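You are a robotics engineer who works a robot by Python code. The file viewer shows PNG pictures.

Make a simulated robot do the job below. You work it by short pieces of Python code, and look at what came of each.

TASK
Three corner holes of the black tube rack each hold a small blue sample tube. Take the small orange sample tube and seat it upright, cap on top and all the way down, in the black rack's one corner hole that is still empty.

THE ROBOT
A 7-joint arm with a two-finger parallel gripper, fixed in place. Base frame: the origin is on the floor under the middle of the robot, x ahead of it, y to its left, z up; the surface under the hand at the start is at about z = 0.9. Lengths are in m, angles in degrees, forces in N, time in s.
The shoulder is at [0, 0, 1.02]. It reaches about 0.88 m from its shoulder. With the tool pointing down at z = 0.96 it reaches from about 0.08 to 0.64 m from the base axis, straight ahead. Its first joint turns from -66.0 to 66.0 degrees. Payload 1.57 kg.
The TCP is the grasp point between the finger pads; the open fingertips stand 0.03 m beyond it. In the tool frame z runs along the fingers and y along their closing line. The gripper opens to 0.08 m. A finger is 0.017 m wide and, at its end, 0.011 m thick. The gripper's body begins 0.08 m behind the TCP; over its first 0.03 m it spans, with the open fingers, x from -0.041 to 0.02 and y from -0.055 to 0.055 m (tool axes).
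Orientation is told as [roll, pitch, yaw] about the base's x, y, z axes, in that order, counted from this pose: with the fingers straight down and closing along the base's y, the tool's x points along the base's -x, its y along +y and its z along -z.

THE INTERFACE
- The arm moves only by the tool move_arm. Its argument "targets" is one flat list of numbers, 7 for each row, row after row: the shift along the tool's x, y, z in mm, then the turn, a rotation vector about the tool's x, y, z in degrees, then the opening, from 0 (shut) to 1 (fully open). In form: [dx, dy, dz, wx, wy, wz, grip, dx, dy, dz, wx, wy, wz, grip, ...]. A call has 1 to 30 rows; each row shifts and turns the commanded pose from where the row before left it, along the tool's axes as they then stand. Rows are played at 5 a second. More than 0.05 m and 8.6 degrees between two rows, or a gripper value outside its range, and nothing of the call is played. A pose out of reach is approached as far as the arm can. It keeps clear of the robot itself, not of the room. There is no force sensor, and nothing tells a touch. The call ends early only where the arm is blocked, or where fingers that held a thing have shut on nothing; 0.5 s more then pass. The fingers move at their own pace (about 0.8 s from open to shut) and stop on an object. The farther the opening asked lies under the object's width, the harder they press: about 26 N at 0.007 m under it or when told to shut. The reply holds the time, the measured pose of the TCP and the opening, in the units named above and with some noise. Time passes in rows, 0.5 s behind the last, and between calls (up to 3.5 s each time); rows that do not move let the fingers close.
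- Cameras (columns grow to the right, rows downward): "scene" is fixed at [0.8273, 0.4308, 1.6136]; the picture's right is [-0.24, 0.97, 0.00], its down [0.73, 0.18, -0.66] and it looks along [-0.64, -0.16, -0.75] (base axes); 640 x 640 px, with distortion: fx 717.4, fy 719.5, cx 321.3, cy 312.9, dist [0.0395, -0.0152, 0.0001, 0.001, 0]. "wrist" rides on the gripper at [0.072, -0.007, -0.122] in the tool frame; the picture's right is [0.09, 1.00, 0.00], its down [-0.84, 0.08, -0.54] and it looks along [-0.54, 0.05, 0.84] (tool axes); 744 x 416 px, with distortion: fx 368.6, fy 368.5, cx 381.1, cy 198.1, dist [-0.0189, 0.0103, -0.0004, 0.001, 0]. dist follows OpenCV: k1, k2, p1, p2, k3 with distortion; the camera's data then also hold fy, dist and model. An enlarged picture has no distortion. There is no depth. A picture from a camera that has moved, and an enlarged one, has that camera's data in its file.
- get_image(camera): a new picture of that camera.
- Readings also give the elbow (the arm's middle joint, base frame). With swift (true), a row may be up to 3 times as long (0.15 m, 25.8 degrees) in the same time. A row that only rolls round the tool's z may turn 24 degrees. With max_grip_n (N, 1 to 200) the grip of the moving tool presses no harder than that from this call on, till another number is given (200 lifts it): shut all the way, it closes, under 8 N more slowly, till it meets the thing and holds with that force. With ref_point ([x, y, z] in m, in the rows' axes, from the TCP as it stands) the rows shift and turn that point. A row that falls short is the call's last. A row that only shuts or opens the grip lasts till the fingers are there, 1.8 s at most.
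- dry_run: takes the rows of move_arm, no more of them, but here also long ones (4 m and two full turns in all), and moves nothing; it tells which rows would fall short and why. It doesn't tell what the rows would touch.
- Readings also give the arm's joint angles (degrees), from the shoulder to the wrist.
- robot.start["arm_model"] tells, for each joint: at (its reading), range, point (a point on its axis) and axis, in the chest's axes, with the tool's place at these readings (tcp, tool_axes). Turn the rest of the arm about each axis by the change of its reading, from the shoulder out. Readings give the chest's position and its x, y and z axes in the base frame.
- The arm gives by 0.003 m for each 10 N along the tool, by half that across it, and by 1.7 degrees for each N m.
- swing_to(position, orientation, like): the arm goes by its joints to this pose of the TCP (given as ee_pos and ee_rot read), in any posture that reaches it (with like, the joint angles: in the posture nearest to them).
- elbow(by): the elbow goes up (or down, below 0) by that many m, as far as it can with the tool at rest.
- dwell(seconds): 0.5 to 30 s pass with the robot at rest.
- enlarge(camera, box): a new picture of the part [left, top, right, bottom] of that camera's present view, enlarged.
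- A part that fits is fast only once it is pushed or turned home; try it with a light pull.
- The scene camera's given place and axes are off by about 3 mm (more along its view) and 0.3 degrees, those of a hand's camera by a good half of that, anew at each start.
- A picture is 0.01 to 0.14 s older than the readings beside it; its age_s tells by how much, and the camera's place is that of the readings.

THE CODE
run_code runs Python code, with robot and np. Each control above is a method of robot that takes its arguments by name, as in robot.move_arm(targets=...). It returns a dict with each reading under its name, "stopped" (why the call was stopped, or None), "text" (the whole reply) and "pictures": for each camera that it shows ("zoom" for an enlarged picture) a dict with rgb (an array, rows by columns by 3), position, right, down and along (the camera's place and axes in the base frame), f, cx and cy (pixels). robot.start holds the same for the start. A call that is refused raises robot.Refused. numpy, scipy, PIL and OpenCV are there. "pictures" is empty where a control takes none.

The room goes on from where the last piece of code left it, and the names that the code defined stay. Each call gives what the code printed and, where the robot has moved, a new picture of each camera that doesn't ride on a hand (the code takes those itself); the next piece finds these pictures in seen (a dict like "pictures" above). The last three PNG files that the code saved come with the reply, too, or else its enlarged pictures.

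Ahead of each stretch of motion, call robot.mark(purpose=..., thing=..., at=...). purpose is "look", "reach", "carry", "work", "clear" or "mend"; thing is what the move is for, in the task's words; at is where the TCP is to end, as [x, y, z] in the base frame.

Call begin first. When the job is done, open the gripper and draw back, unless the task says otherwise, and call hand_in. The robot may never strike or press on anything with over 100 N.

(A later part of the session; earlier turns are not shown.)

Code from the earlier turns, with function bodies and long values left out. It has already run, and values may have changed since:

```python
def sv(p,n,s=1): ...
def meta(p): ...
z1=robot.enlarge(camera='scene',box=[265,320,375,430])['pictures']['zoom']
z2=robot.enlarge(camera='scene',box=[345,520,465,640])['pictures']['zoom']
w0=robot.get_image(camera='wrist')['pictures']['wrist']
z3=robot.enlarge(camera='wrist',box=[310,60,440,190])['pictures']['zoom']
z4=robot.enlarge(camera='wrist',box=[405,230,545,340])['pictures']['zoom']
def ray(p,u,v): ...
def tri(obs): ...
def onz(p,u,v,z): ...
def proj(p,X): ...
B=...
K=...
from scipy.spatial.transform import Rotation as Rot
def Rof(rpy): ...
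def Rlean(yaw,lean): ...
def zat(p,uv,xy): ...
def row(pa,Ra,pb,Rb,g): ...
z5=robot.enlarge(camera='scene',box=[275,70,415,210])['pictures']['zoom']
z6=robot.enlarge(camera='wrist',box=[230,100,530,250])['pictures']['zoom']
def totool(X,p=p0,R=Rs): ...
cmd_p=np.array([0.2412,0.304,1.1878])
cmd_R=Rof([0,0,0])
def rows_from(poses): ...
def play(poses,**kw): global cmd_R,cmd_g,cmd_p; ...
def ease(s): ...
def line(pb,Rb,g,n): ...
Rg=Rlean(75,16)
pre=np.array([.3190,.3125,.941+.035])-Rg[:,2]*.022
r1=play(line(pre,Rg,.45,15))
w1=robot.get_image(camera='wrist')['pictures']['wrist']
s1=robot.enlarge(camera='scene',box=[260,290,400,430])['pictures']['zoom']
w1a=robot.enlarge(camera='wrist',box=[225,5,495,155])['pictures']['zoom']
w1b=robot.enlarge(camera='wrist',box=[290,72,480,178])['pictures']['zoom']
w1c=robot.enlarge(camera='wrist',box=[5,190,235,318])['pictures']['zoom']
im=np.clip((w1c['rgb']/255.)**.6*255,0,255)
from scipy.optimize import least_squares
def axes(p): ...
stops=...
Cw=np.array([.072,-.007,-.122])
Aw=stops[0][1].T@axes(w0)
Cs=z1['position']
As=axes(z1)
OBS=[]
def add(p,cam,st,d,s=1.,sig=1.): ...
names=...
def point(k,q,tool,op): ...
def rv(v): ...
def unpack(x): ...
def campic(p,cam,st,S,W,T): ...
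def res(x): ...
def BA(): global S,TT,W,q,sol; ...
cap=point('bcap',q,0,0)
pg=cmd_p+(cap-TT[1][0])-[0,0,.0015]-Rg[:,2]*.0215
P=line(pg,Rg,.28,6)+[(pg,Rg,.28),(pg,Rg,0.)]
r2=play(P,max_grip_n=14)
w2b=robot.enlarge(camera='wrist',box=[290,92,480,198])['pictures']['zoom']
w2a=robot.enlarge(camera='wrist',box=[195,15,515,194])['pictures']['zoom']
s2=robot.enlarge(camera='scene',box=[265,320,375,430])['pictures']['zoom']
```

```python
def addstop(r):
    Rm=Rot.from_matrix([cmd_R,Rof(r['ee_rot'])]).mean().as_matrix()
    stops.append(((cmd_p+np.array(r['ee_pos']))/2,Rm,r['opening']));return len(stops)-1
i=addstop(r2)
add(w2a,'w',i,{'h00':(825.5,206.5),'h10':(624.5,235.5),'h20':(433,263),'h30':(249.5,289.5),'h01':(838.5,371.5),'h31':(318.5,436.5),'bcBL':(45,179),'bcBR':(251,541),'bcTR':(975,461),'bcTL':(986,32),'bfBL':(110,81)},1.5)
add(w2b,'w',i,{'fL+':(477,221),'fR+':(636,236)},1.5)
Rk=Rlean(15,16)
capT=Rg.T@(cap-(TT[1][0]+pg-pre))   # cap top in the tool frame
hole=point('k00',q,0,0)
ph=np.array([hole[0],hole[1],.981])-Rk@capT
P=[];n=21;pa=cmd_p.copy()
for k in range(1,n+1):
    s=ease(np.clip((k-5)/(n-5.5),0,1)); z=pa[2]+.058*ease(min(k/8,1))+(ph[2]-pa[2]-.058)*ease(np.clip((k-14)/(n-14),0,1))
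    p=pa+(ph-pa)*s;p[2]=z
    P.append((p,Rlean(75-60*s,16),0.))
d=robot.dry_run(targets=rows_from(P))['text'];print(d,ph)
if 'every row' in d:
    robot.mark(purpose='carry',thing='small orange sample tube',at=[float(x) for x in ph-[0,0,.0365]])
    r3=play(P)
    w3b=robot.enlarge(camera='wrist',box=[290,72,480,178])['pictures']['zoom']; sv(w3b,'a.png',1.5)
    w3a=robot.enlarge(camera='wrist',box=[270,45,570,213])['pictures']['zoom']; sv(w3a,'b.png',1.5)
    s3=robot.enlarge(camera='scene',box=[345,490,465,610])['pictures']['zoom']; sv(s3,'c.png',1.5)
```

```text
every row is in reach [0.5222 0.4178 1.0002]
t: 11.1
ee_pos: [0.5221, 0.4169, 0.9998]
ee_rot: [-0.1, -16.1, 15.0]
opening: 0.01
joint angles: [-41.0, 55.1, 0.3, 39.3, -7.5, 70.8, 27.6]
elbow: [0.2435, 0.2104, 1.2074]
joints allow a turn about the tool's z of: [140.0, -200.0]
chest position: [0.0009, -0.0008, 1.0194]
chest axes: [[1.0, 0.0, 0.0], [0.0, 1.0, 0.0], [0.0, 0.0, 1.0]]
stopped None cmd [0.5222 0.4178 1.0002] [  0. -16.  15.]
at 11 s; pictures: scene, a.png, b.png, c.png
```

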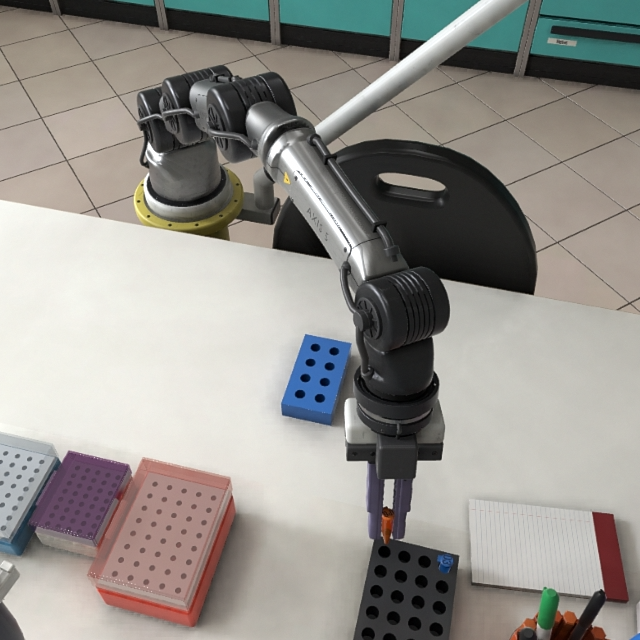

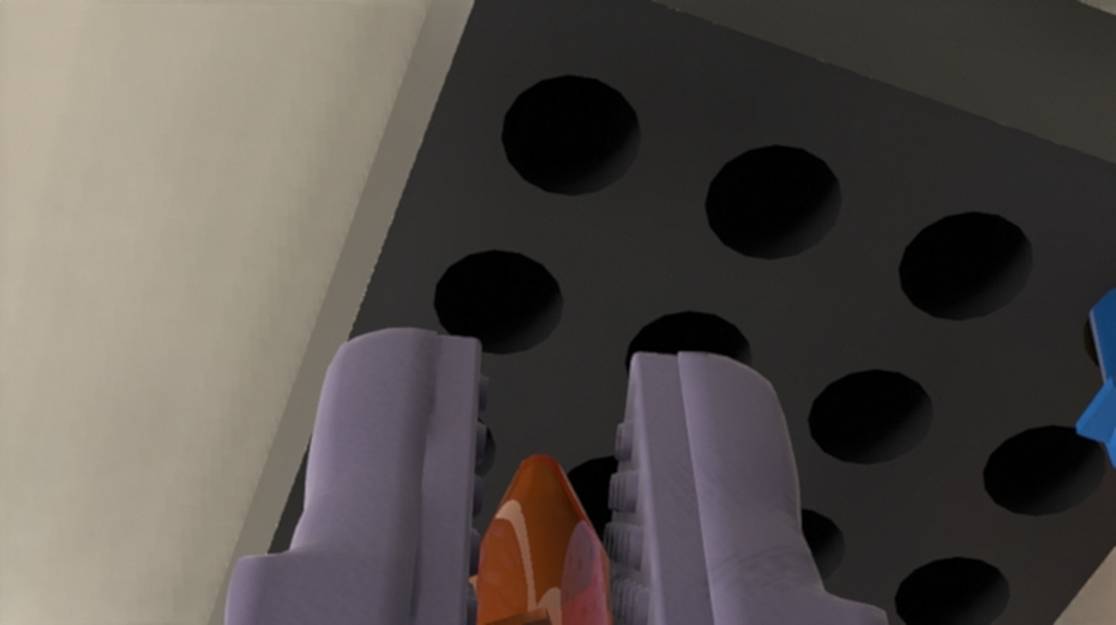

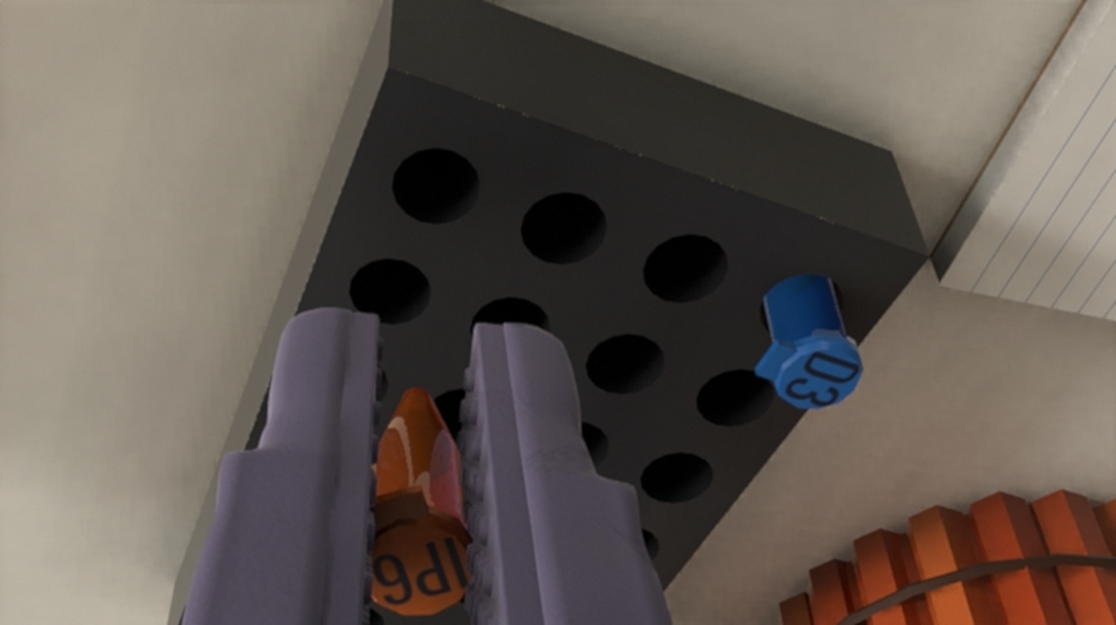

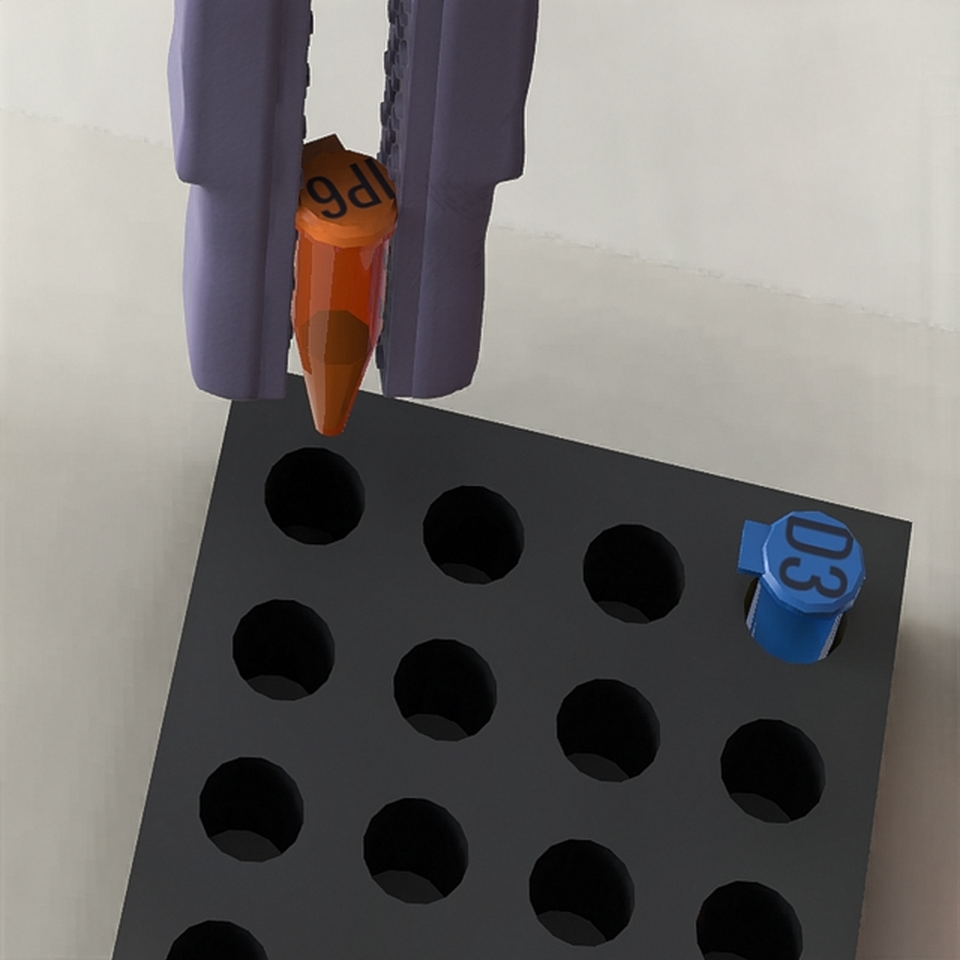

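```python
w3c=robot.enlarge(camera='wrist',box=[290,115,480,221])['pictures']['zoom']; sv({'rgb':(w3c['rgb']/255.)**.7*255},'a.png',1.5)
s3b=robot.enlarge(camera='scene',box=[355,495,420,560])['pictures']['zoom']; sv({'rgb':(s3b['rgb']/255.)**.7*255},'b.png',1.5)
s3c=robot.enlarge(camera='scene',box=[265,320,375,430])['pictures']['zoom']; sv(s3c,'c.png')
i=addstop(r3)
add(w3a,'w',i,{'k00':(436,185.5),'k01':(564,228),'k02':(685.5,268),'k10':(390.5,291),'k12':(625.5,364),'k23':(677,477),'KcTL':(389,67),'KcTR':(927,256),'KfTR':(892,152),'Kcap':(819,379)},1.5)
add(w3b,'w',i,{'fL+':(481,339),'fR+':(633,352)},1.5)
add(s3,'s',i,{'k00':(314.5,496),'k01':(473.5,534.5),'k02':(634,573.5),'k10':(283.5,649.5),'k13':(773,771),'KcTR':(912,521),'fL-':(286,398),'fR-':(385,397)},1.5)
BA()
for p,R,g in P: print(p)
```

```text
{'bx': (0.2942, 0.0004), 'by': (0.2881, 0.0004), 'bz': (0.9247, 0.0007), 'ba': (0.0018, 0.002), 'bp': (0.024, 0.0001), 'bm': (0.0179, 0.0001), 'kx': (0.5296, 0.0006), 'ky': (0.42, 0.0006), 'kz': (0.928, 0.0007), 'ka': (0.0015, 0.002), 'kp': (0.02, 0.0001), 'kmx': (0.0149, 0.0001), 'kmy': (0.0123, 0.0001), 'tz': (0.9, 0.0008), 'cx': (0.3182, 0.0004), 'cy': (0.3123, 0.0004), 'cz': (0.9439, 0.0007), 'ux': (0.5292, 0.0007), 'uy': (0.4799, 0.0006), 'uz': (0.9445, 0.0007), 'fw': (0.0081, 0.0001), 'fo': (0.0008, 0.0001), 'fz': (0.0301, 0.0006)}
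[[ 0.0044  0.0011  0.0064 -0.0002  0.0051  0.005 ]
 [-0.001  -0.0003 -0.0003  0.0011 -0.0021  0.0006]]
[[ 0.0007  0.0003 -0.0001 -0.0008 -0.0002  0.0001  0.0001]
 [-0.     -0.     -0.0001 -0.0001  0.0019 -0.0014 -0.    ]
 [-0.0001  0.0002  0.0002  0.0001 -0.0004  0.0011 -0.    ]
 [-0.0008 -0.0006 -0.0002 -0.002  -0.0011 -0.0003 -0.0001]]
rms 0.4645914213153578 []
[0.3163 0.3072 0.9657]
[0.3163 0.3072 0.9723]
[0.3163 0.3072 0.9816]
[0.3163 0.3072 0.9922]
[0.3163 0.3072 1.0029]
[0.3188 0.3085 1.0122]
[0.3257 0.3123 1.0188]
[0.3365 0.318  1.0212]
[0.3504 0.3255 1.0212]
[0.3668 0.3343 1.0212]
[0.385  0.3441 1.0212]
[0.4044 0.3545 1.0212]
[0.4242 0.3652 1.0212]
[0.4439 0.3757 1.0212]
[0.4628 0.3859 1.0201]
[0.4802 0.3952 1.0171]
[0.4954 0.4034 1.0129]
[0.5078 0.4101 1.0085]
[0.5168 0.4149 1.0043]
[0.5215 0.4174 1.0013]
[0.5222 0.4178 1.0002]
at 11 s; pictures: a.png, b.png, c.png
```

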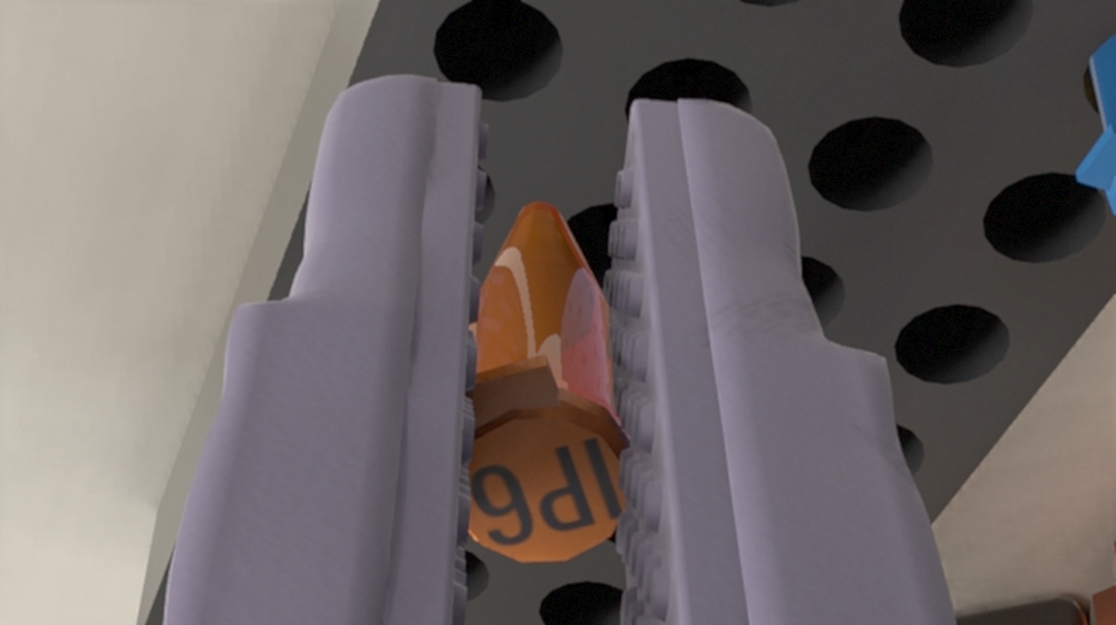

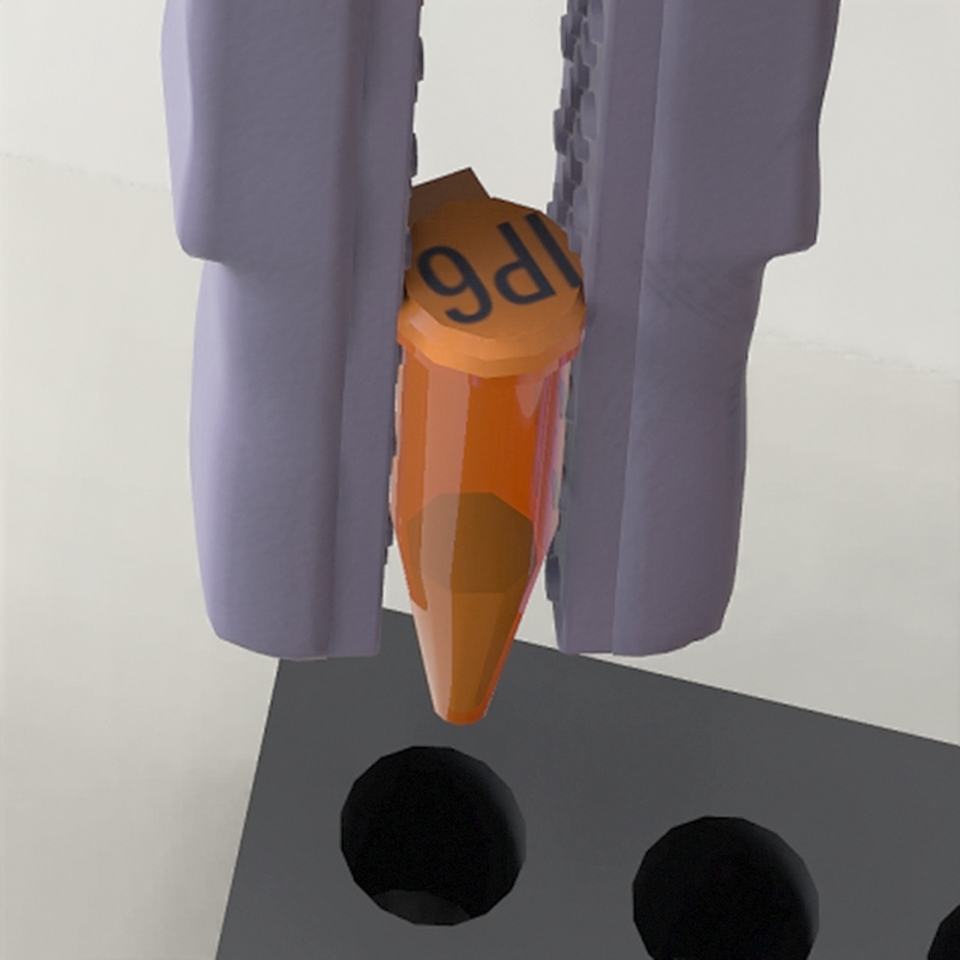

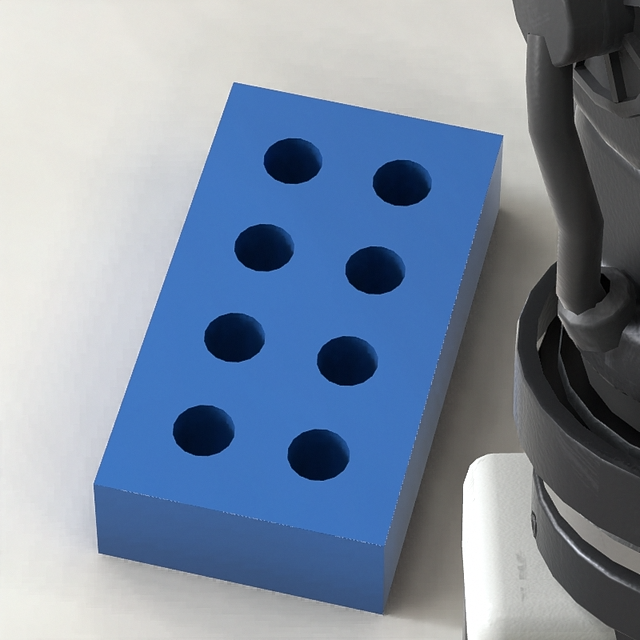

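```python
def cp(p,cam,i): return campic(p,cam,i,S,W,TT)
def U(u,v,s=1.5): return ((u+.5)/s-.5,(v+.5)/s-.5)
def tube(i,sp,wp,sc,wc,st,wt):
    c,e1=tri([(cp(sp,'s',i),U(*sc)),(cp(wp,'w',i),U(*wc))]);t,e2=tri([(cp(sp,'s',i),U(*st)),(cp(wp,'w',i),U(*wt))])
    a=(t-c)/np.linalg.norm(t-c)
    print('cap',c,totool(c,*TT[i][:2]),e1[0]);print('tip',t,totool(t,*TT[i][:2]),e2[0]);print('len',np.linalg.norm(t-c),'axis',a,TT[i][1].T@a,np.degrees(np.arccos(-a[2])))
    return c,t
c3,t3=tube(3,s3b,w3c,(494,268),(546,489),(461,708),(539,218))
print(capT,point('k00',q,0,0))
```

```text
cap [0.5261 0.4183 1.0042] [-0.0059  0.0002 -0.0028] 0.00017084911846758423
tip [0.5371 0.4208 0.9651] [-0.006  -0.      0.0378] 1.758106624043391e-05
len 0.04066658689985175 axis [ 0.2708  0.063  -0.9606] [-0.0009 -0.0061  1.    ] 16.14273667139451
[-0.0004  0.      0.0201] [0.5296 0.42   0.928 ]
at 11 s; pictures: none, as the robot has not moved
```

```python
off=TT[3][0]-cmd_p;print(off)
hole=point('k00',q,0,0)
cT,tT=totool(c3,*TT[3][:2]),totool(t3,*TT[3][:2]);aT=(tT-cT)/np.linalg.norm(tT-cT)
def goal(R,clear):
    m=R@(tT-aT*.017)
    low=min((R@np.array([x,y,.0301]))[2] for x in(-.0085,.0085) for y in(-.016,.016))
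    return np.array([hole[0]-m[0],hole[1]-m[1],hole[2]+clear-low])-off
for lean in (7,8,9,10,11):
    R=Rlean(30,lean);g=goal(R,.002)
    print(lean,g,(g+off+R@tT)-hole,robot.dry_run(targets=rows_from(line(g+[0,0,.012],R,0,6)+[(g,R,0)]))['text'])
```

```text
[-0.0008 -0.001  -0.0004]
7 [0.5231 0.4167 0.9612] [ 0.0019  0.001  -0.0039] every row is in reach
8 [0.5228 0.4165 0.9613] [ 0.0021  0.0011 -0.0036] every row is in reach
9 [0.5225 0.4164 0.9614] [ 0.0024  0.0012 -0.0034] every row is in reach
10 [0.5222 0.4162 0.9615] [ 0.0026  0.0014 -0.0031] every row is in reach
11 [0.5219 0.416  0.9615] [ 0.0029  0.0015 -0.0028] every row is in reach
at 11 s; pictures: scene
```

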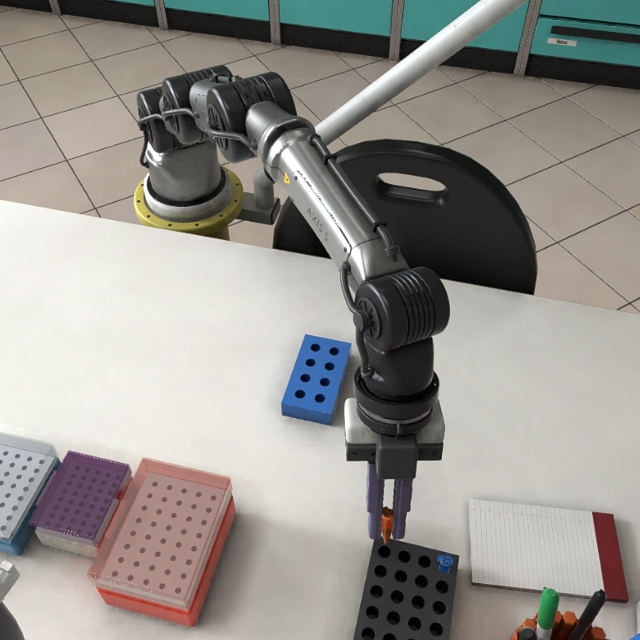

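```python
R4=Rlean(30,7.5);g4=goal(R4,.0025)
P=line(g4,R4,0,9)
d=robot.dry_run(targets=rows_from(P))['text'];print(d)
if 'every row' in d:
    robot.mark(purpose='carry',thing='small orange sample tube',at=[float(x) for x in g4])
    r4=play(P,max_grip_n=8)
    w4=robot.enlarge(camera='wrist',box=[290,100,500,218])['pictures']['zoom']; sv({'rgb':(w4['rgb']/255.)**.7*255},'a.png',1.5)
    s4=robot.enlarge(camera='scene',box=[355,515,420,580])['pictures']['zoom']; sv({'rgb':(s4['rgb']/255.)**.7*255},'b.png',1.5)
    w4a=robot.enlarge(camera='wrist',box=[290,70,600,244])['pictures']['zoom']; sv({'rgb':(w4a['rgb']/255.)**.7*255},'c.png',1.5)
```

```text
every row is in reach
t: 13.4
ee_pos: [0.5222, 0.4156, 0.9627]
ee_rot: [-0.1, -7.4, 29.8]
opening: 0.01
joint angles: [-39.0, 69.1, -5.4, 24.1, -1.3, 84.9, 9.2]
elbow: [0.2731, 0.2194, 1.1411]
joints allow a turn about the tool's z of: [160.0, -180.0]
chest position: [0.0009, -0.0008, 1.0194]
chest axes: [[1.0, 0.0, 0.0], [0.0, 1.0, 0.0], [0.0, 0.0, 1.0]]
stopped None cmd [0.5229 0.4166 0.9618] [ 0.  -7.5 30. ]
at 13 s; pictures: scene, a.png, b.png, c.png
```

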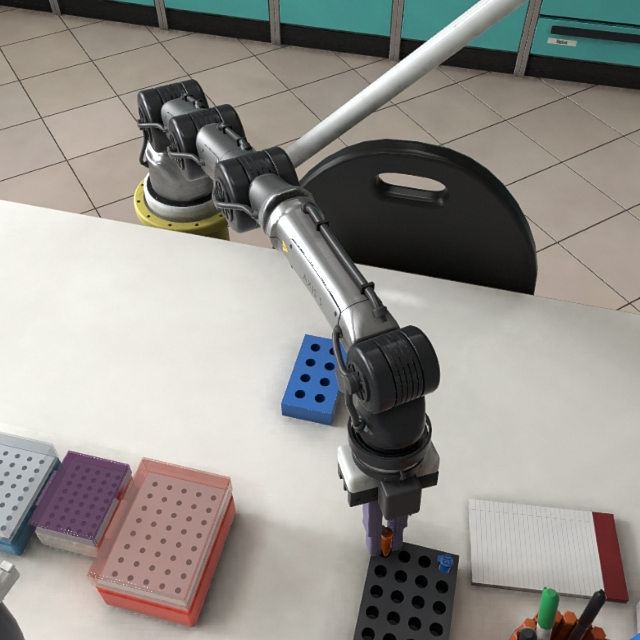

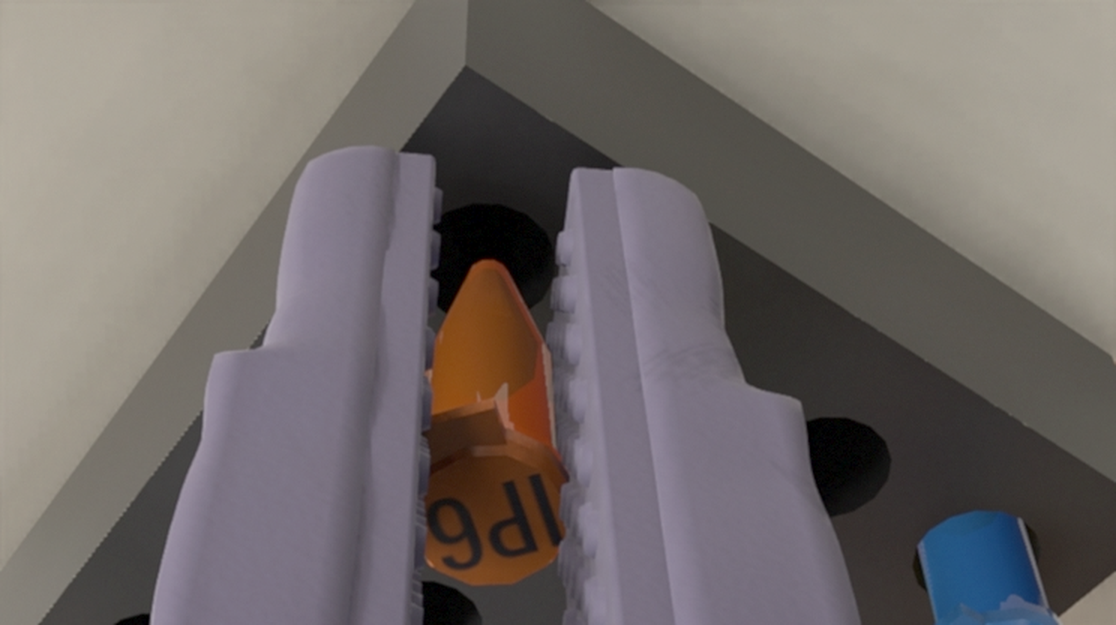

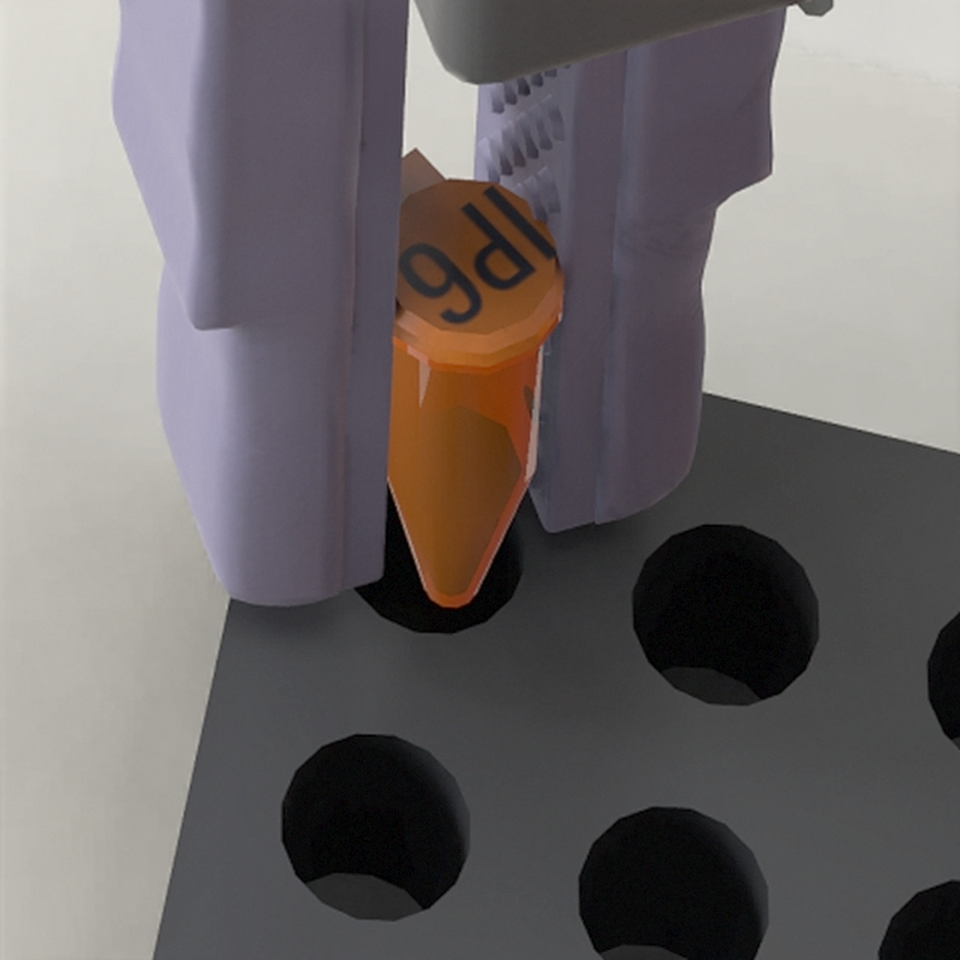

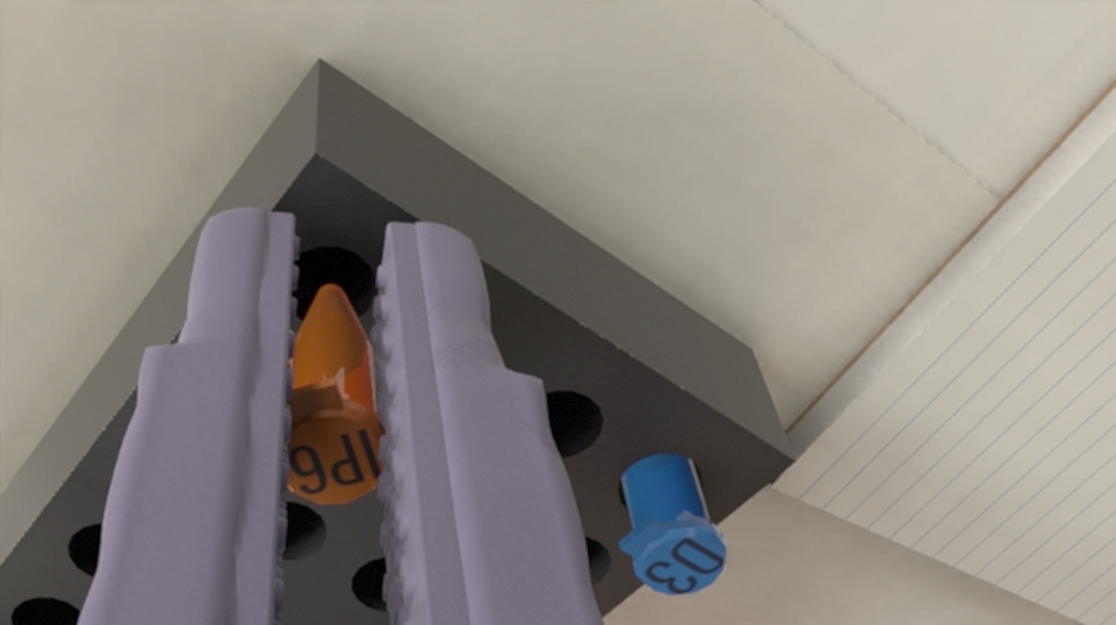

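```python
i=addstop(r4)
add(w4a,'w',i,{'KcTL':(316,153),'KfTL':(320,58),'KcTR':(796,460),'KfTR':(753,348),'Kcap':(682,565),'k00':(331,286)},1.5)
add(w4,'w',i,{'fL+':(434,155),'fR+':(572,168),'KcTL':(466,65)},1.5)
add(s4,'s',i,{'k01':(725.5,615),'k10':(375,827),'fL-':(382,580),'fR-':(551,533)},1.5,1.5)
BA()
c4,t4=tube(i,s4,w4,(471,257),(494,520),(450,591),(488,274))
hole=point('k00',q,0,0);a=(t4-c4)/np.linalg.norm(t4-c4)
print('tip',t4-hole,'shoulder',t4-a*.017-hole,'cap',c4-hole)
print([point(k,q,TT[i],TT[i][2])[2]-hole[2] for k in('fL+','fR+','fL-','fR-')])
```

```text
{'bx': (0.2942, 0.0004), 'by': (0.288, 0.0004), 'bz': (0.9246, 0.0007), 'ba': (0.0012, 0.0018), 'bp': (0.024, 0.0001), 'bm': (0.0179, 0.0001), 'kx': (0.5298, 0.0005), 'ky': (0.4199, 0.0004), 'kz': (0.9278, 0.0007), 'ka': (0.001, 0.0018), 'kp': (0.02, 0.0), 'kmx': (0.0149, 0.0001), 'kmy': (0.0123, 0.0001), 'tz': (0.8999, 0.0007), 'cx': (0.3183, 0.0004), 'cy': (0.3123, 0.0004), 'cz': (0.9438, 0.0007), 'ux': (0.5295, 0.0005), 'uy': (0.4798, 0.0005), 'uz': (0.9444, 0.0007), 'fw': (0.0082, 0.0001), 'fo': (0.0008, 0.0001), 'fz': (0.0301, 0.0006)}
[[ 0.0048  0.0009  0.0067 -0.0003  0.005   0.0045]
 [-0.0009 -0.0002 -0.0003  0.0016 -0.0022  0.0014]]
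[[ 0.0007  0.0003 -0.0001 -0.0004 -0.0001  0.0004  0.0001]
 [ 0.     -0.0001 -0.0002 -0.0001  0.0022 -0.0011 -0.    ]
 [-0.      0.0001  0.0001  0.0001 -0.0003  0.0013 -0.    ]
 [-0.0006 -0.0007 -0.0003 -0.0016 -0.0009 -0.0001 -0.0001]
 [-0.0003  0.0002  0.0002 -0.0008 -0.001  -0.0013  0.    ]]
rms 0.4872936964664613 []
cap [0.527  0.4194 0.966 ] [-0.006   0.0003 -0.0028] 8.886761651787042e-05
tip [0.5318 0.4216 0.9256] [-0.006 -0.     0.038] 7.8778187375988e-07
len 0.04081517075715782 axis [ 0.1173  0.0548 -0.9916] [ 0.0011 -0.0087  1.    ] 7.438111560401511
tip [ 0.002   0.0017 -0.0022] shoulder [0.     0.0008 0.0146] cap [-0.0028 -0.0005  0.0382]
[np.float64(0.0037612942879664546), np.float64(0.003737025264669347), np.float64(0.005884274771735143), np.float64(0.005860005748438035)]
at 13 s; pictures: none, as the robot has not moved
```

```python
g5=cmd_p+np.array([.0002,-.0006,-.0029])
robot.mark(purpose='carry',thing='small orange sample tube',at=[float(x) for x in g5])
r5=play(line(g5,R4,0,2)+[(g5,R4,0),(g5,R4,.19),(g5,R4,.19)])
w5=robot.enlarge(camera='wrist',box=[290,100,500,218])['pictures']['zoom']; sv({'rgb':(w5['rgb']/255.)**.7*255},'a.png',1.5)
s5=robot.enlarge(camera='scene',box=[355,505,465,595])['pictures']['zoom']; sv({'rgb':(s5['rgb']/255.)**.7*255},'b.png',1.5)
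w5a=robot.enlarge(camera='wrist',box=[290,70,600,244])['pictures']['zoom']; sv({'rgb':(w5a['rgb']/255.)**.7*255},'c.png',1.5)
```

```text
t: 14.6
ee_pos: [0.5234, 0.4154, 0.9606]
ee_rot: [-0.1, -7.4, 29.8]
opening: 0.0148
joint angles: [-38.9, 68.3, -4.8, 25.3, -1.3, 83.8, 9.2]
elbow: [0.2726, 0.2192, 1.1458]
joints allow a turn about the tool's z of: [160.0, -180.0]
chest position: [0.0009, -0.0008, 1.0194]
chest axes: [[1.0, 0.0, 0.0], [0.0, 1.0, 0.0], [0.0, 0.0, 1.0]]
stopped None cmd [0.5231 0.416  0.9589] [ 0.  -7.5 30. ]
at 15 s; pictures: scene, a.png, b.png, c.png
```

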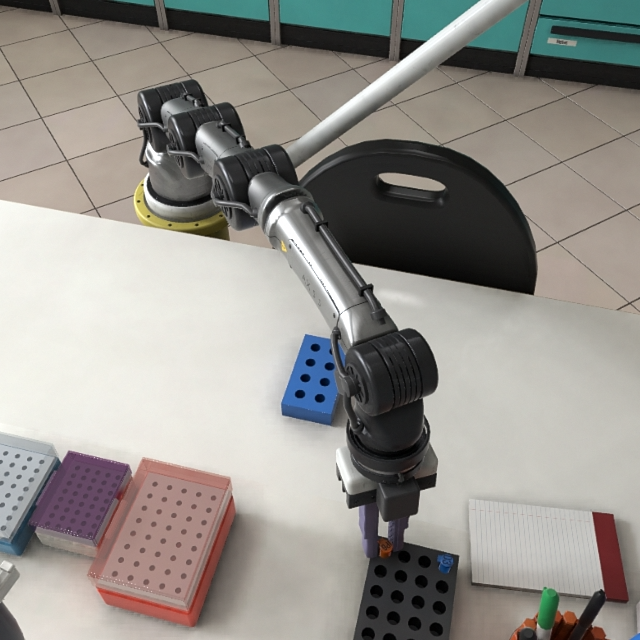

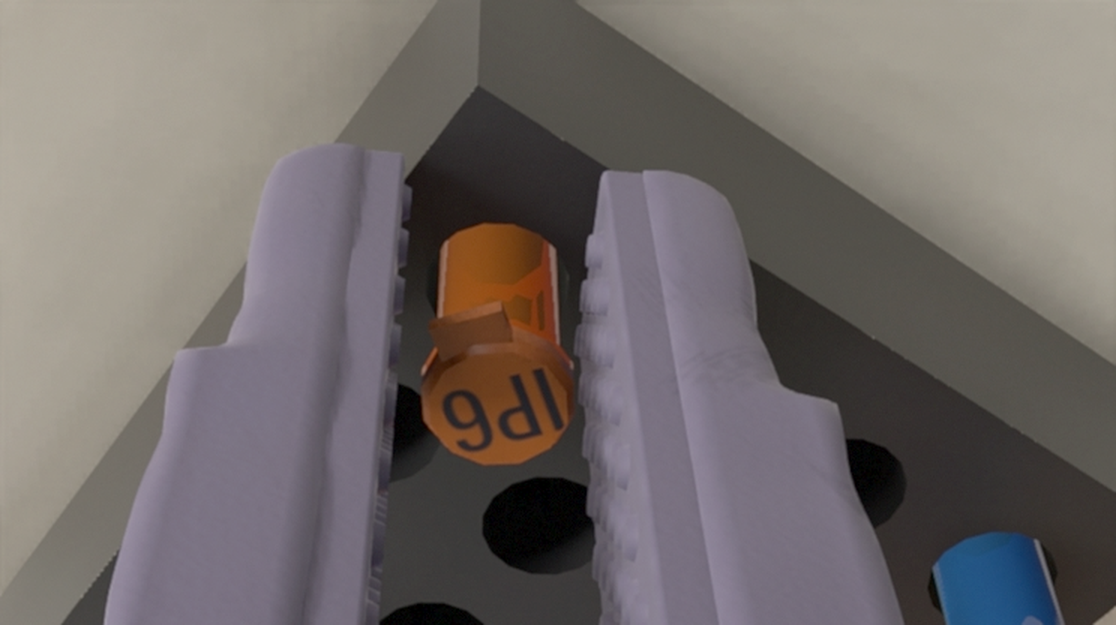

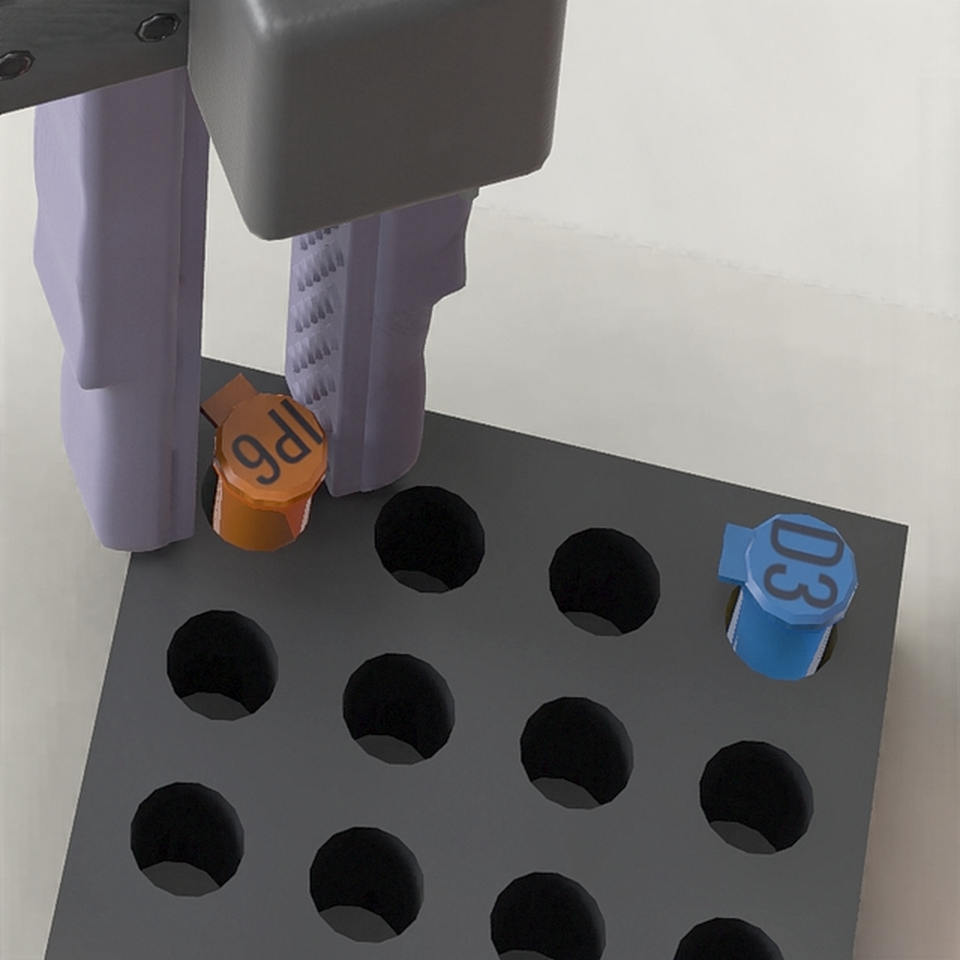

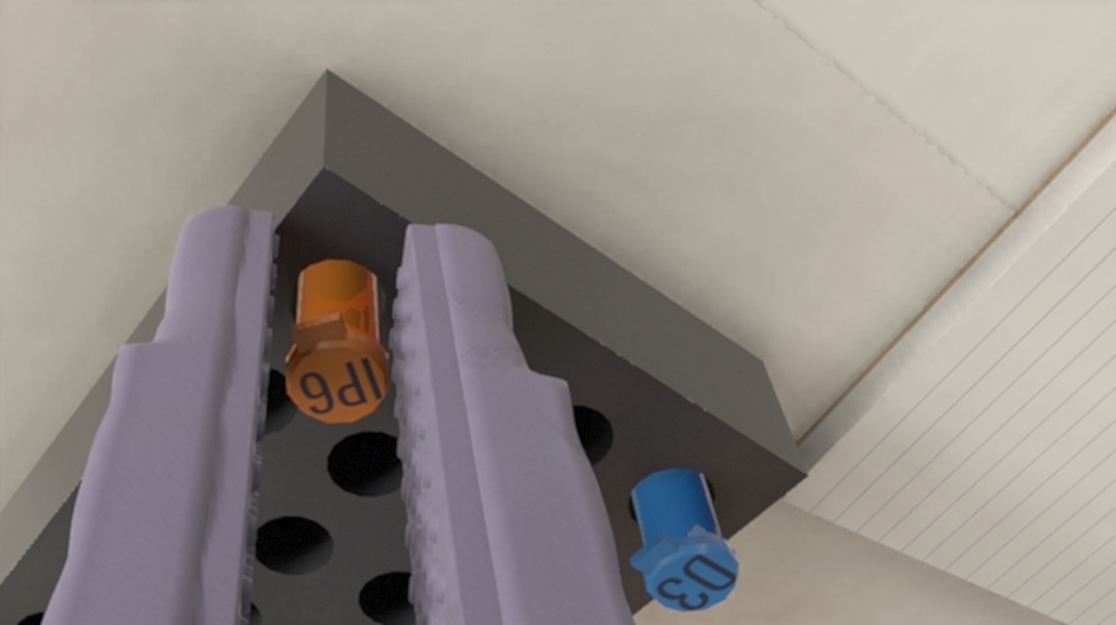

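```python
i=addstop(r5)
add(w5a,'w',i,{'KcTL':(324,167),'KfTL':(328,69),'KcTR':(808,475),'KfTR':(763,360),'Kcap':(692,581),'k21':(294,545)},1.5)
add(w5,'w',i,{'fL+':(404,153),'fR+':(603,171),'KcTL':(478,85)},1.5)
add(s5,'s',i,{'k01':(429.5,539),'k10':(222,665),'fL-':(193,537),'fR-':(334,496),'Kcap':(800,563)},1.5,1.5)
BA()
hole=point('k00',q,0,0)
co,e=tri([(cp(s5,'s',i),U(272,440)),(cp(w5,'w',i),U(497,409))]);print('orange',co-hole,e)
cb,e=tri([(cp(s5,'s',i),U(800,563)),(cp(w5a,'w',i),U(692,581))]);print('blue',cb-point('k03',q,0,0),e)
sp=cp(z2,'s',0);rim=onz(sp,214,140.5,hole[2]);print('hole depth',hole[2]-zat(sp,(207,191),rim[:2])[2])
```

```text
{'bx': (0.2942, 0.0004), 'by': (0.288, 0.0004), 'bz': (0.9246, 0.0007), 'ba': (0.0014, 0.0017), 'bp': (0.024, 0.0001), 'bm': (0.0179, 0.0001), 'kx': (0.5299, 0.0004), 'ky': (0.4201, 0.0004), 'kz': (0.9278, 0.0007), 'ka': (0.0014, 0.0017), 'kp': (0.02, 0.0), 'kmx': (0.0149, 0.0001), 'kmy': (0.0123, 0.0001), 'tz': (0.8999, 0.0007), 'cx': (0.3184, 0.0004), 'cy': (0.3123, 0.0004), 'cz': (0.9438, 0.0007), 'ux': (0.5297, 0.0004), 'uy': (0.48, 0.0004), 'uz': (0.9444, 0.0007), 'fw': (0.0082, 0.0001), 'fo': (0.0009, 0.0001), 'fz': (0.0301, 0.0006)}
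[[ 0.0052  0.0012  0.007  -0.0004  0.0051  0.0047]
 [-0.0008 -0.0001 -0.0004  0.002  -0.0024  0.0016]]
[[ 0.0006  0.0003  0.     -0.     -0.      0.0007  0.0001]
 [ 0.0001 -0.     -0.0002 -0.0002  0.0026 -0.0007 -0.0001]
 [ 0.      0.0002  0.0001  0.0001 -0.0003  0.0015 -0.0001]
 [-0.0004 -0.0006 -0.0003 -0.0015 -0.0008  0.0001 -0.0002]
 [-0.0001  0.0003  0.0002 -0.0008 -0.0009 -0.0012 -0.    ]
 [-0.0005 -0.0003 -0.0001 -0.0006 -0.0009 -0.0013  0.0002]]
rms 0.48136294794057854 []
orange [0.0005 0.0007 0.017 ] [np.float64(4.941479616484474e-05), np.float64(4.941479616489679e-05)]
blue [-0.     -0.0002  0.0166] [np.float64(9.257750840511813e-05), np.float64(9.257750840532095e-05)]
hole depth 0.022949844303468026
at 15 s; pictures: none, as the robot has not moved
```

```python
pe=cmd_p+np.array([-.045,-.035,.11]);Re=Rlean(30,12)
P=line(pe,Re,1.,9)
P=[(p,R,min(1.,.35+.1*k)) for k,(p,R,g) in enumerate(P)]
d=robot.dry_run(targets=rows_from(P))['text'];print(d)
if 'every row' in d:
    robot.mark(purpose='clear',thing='small orange sample tube',at=[float(x) for x in pe])
    r6=play(P)
    w6=robot.get_image(camera='wrist')['pictures']['wrist']; sv(w6,'a.png',1.5)
    s6=robot.enlarge(camera='scene',box=[345,520,465,640])['pictures']['zoom']; sv(s6,'b.png')
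```

```text
every row is in reach
t: 16.9
ee_pos: [0.4779, 0.3803, 1.0691]
ee_rot: [-0.1, -12.3, 29.9]
opening: 0.0802
joint angles: [-39.2, 42.6, 1.0, 49.0, -2.0, 75.3, 9.6]
elbow: [0.2136, 0.1745, 1.2696]
joints allow a turn about the tool's z of: [160.0, -180.0]
chest position: [0.0009, -0.0008, 1.0194]
chest axes: [[1.0, 0.0, 0.0], [0.0, 1.0, 0.0], [0.0, 0.0, 1.0]]
stopped None cmd [0.4781 0.381  1.0689] [  0. -12.  30.]
at 17 s; pictures: scene, a.png, b.png
```

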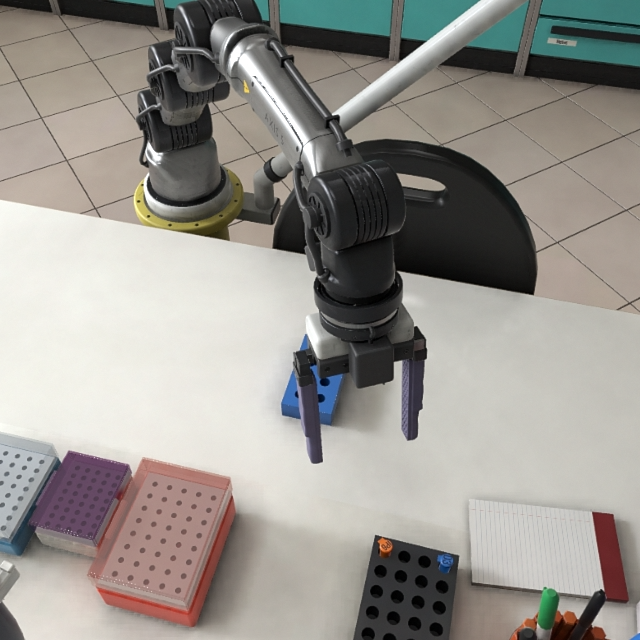

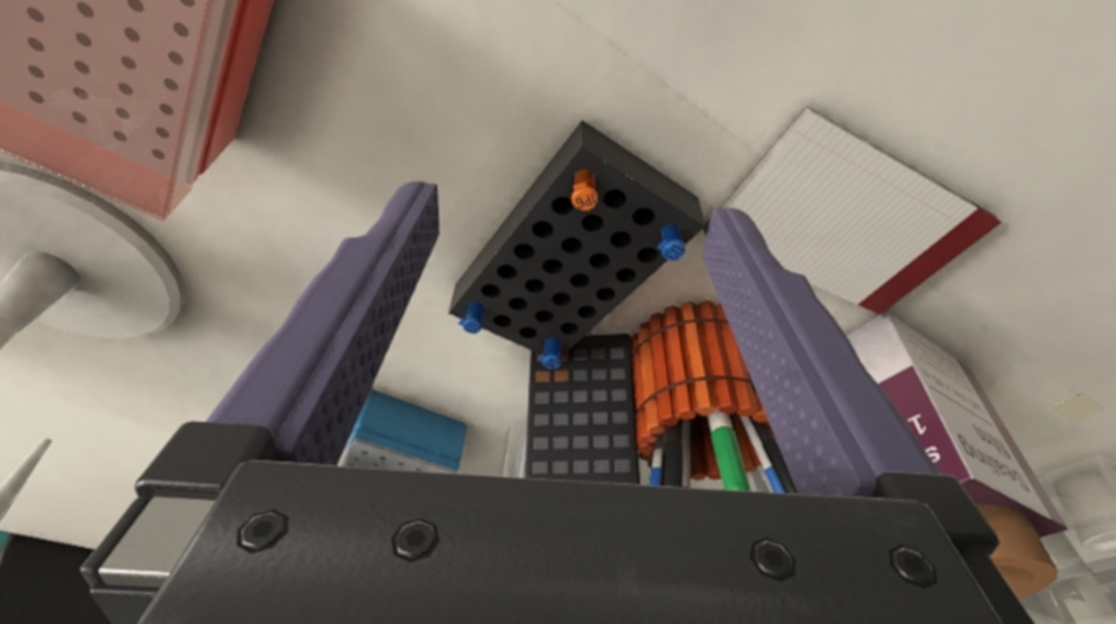

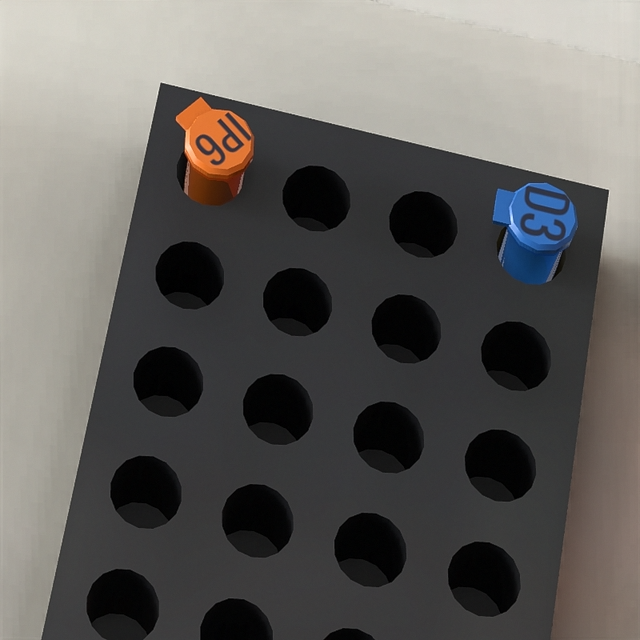

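Request:
hand_in()

```text
Handed in.
```

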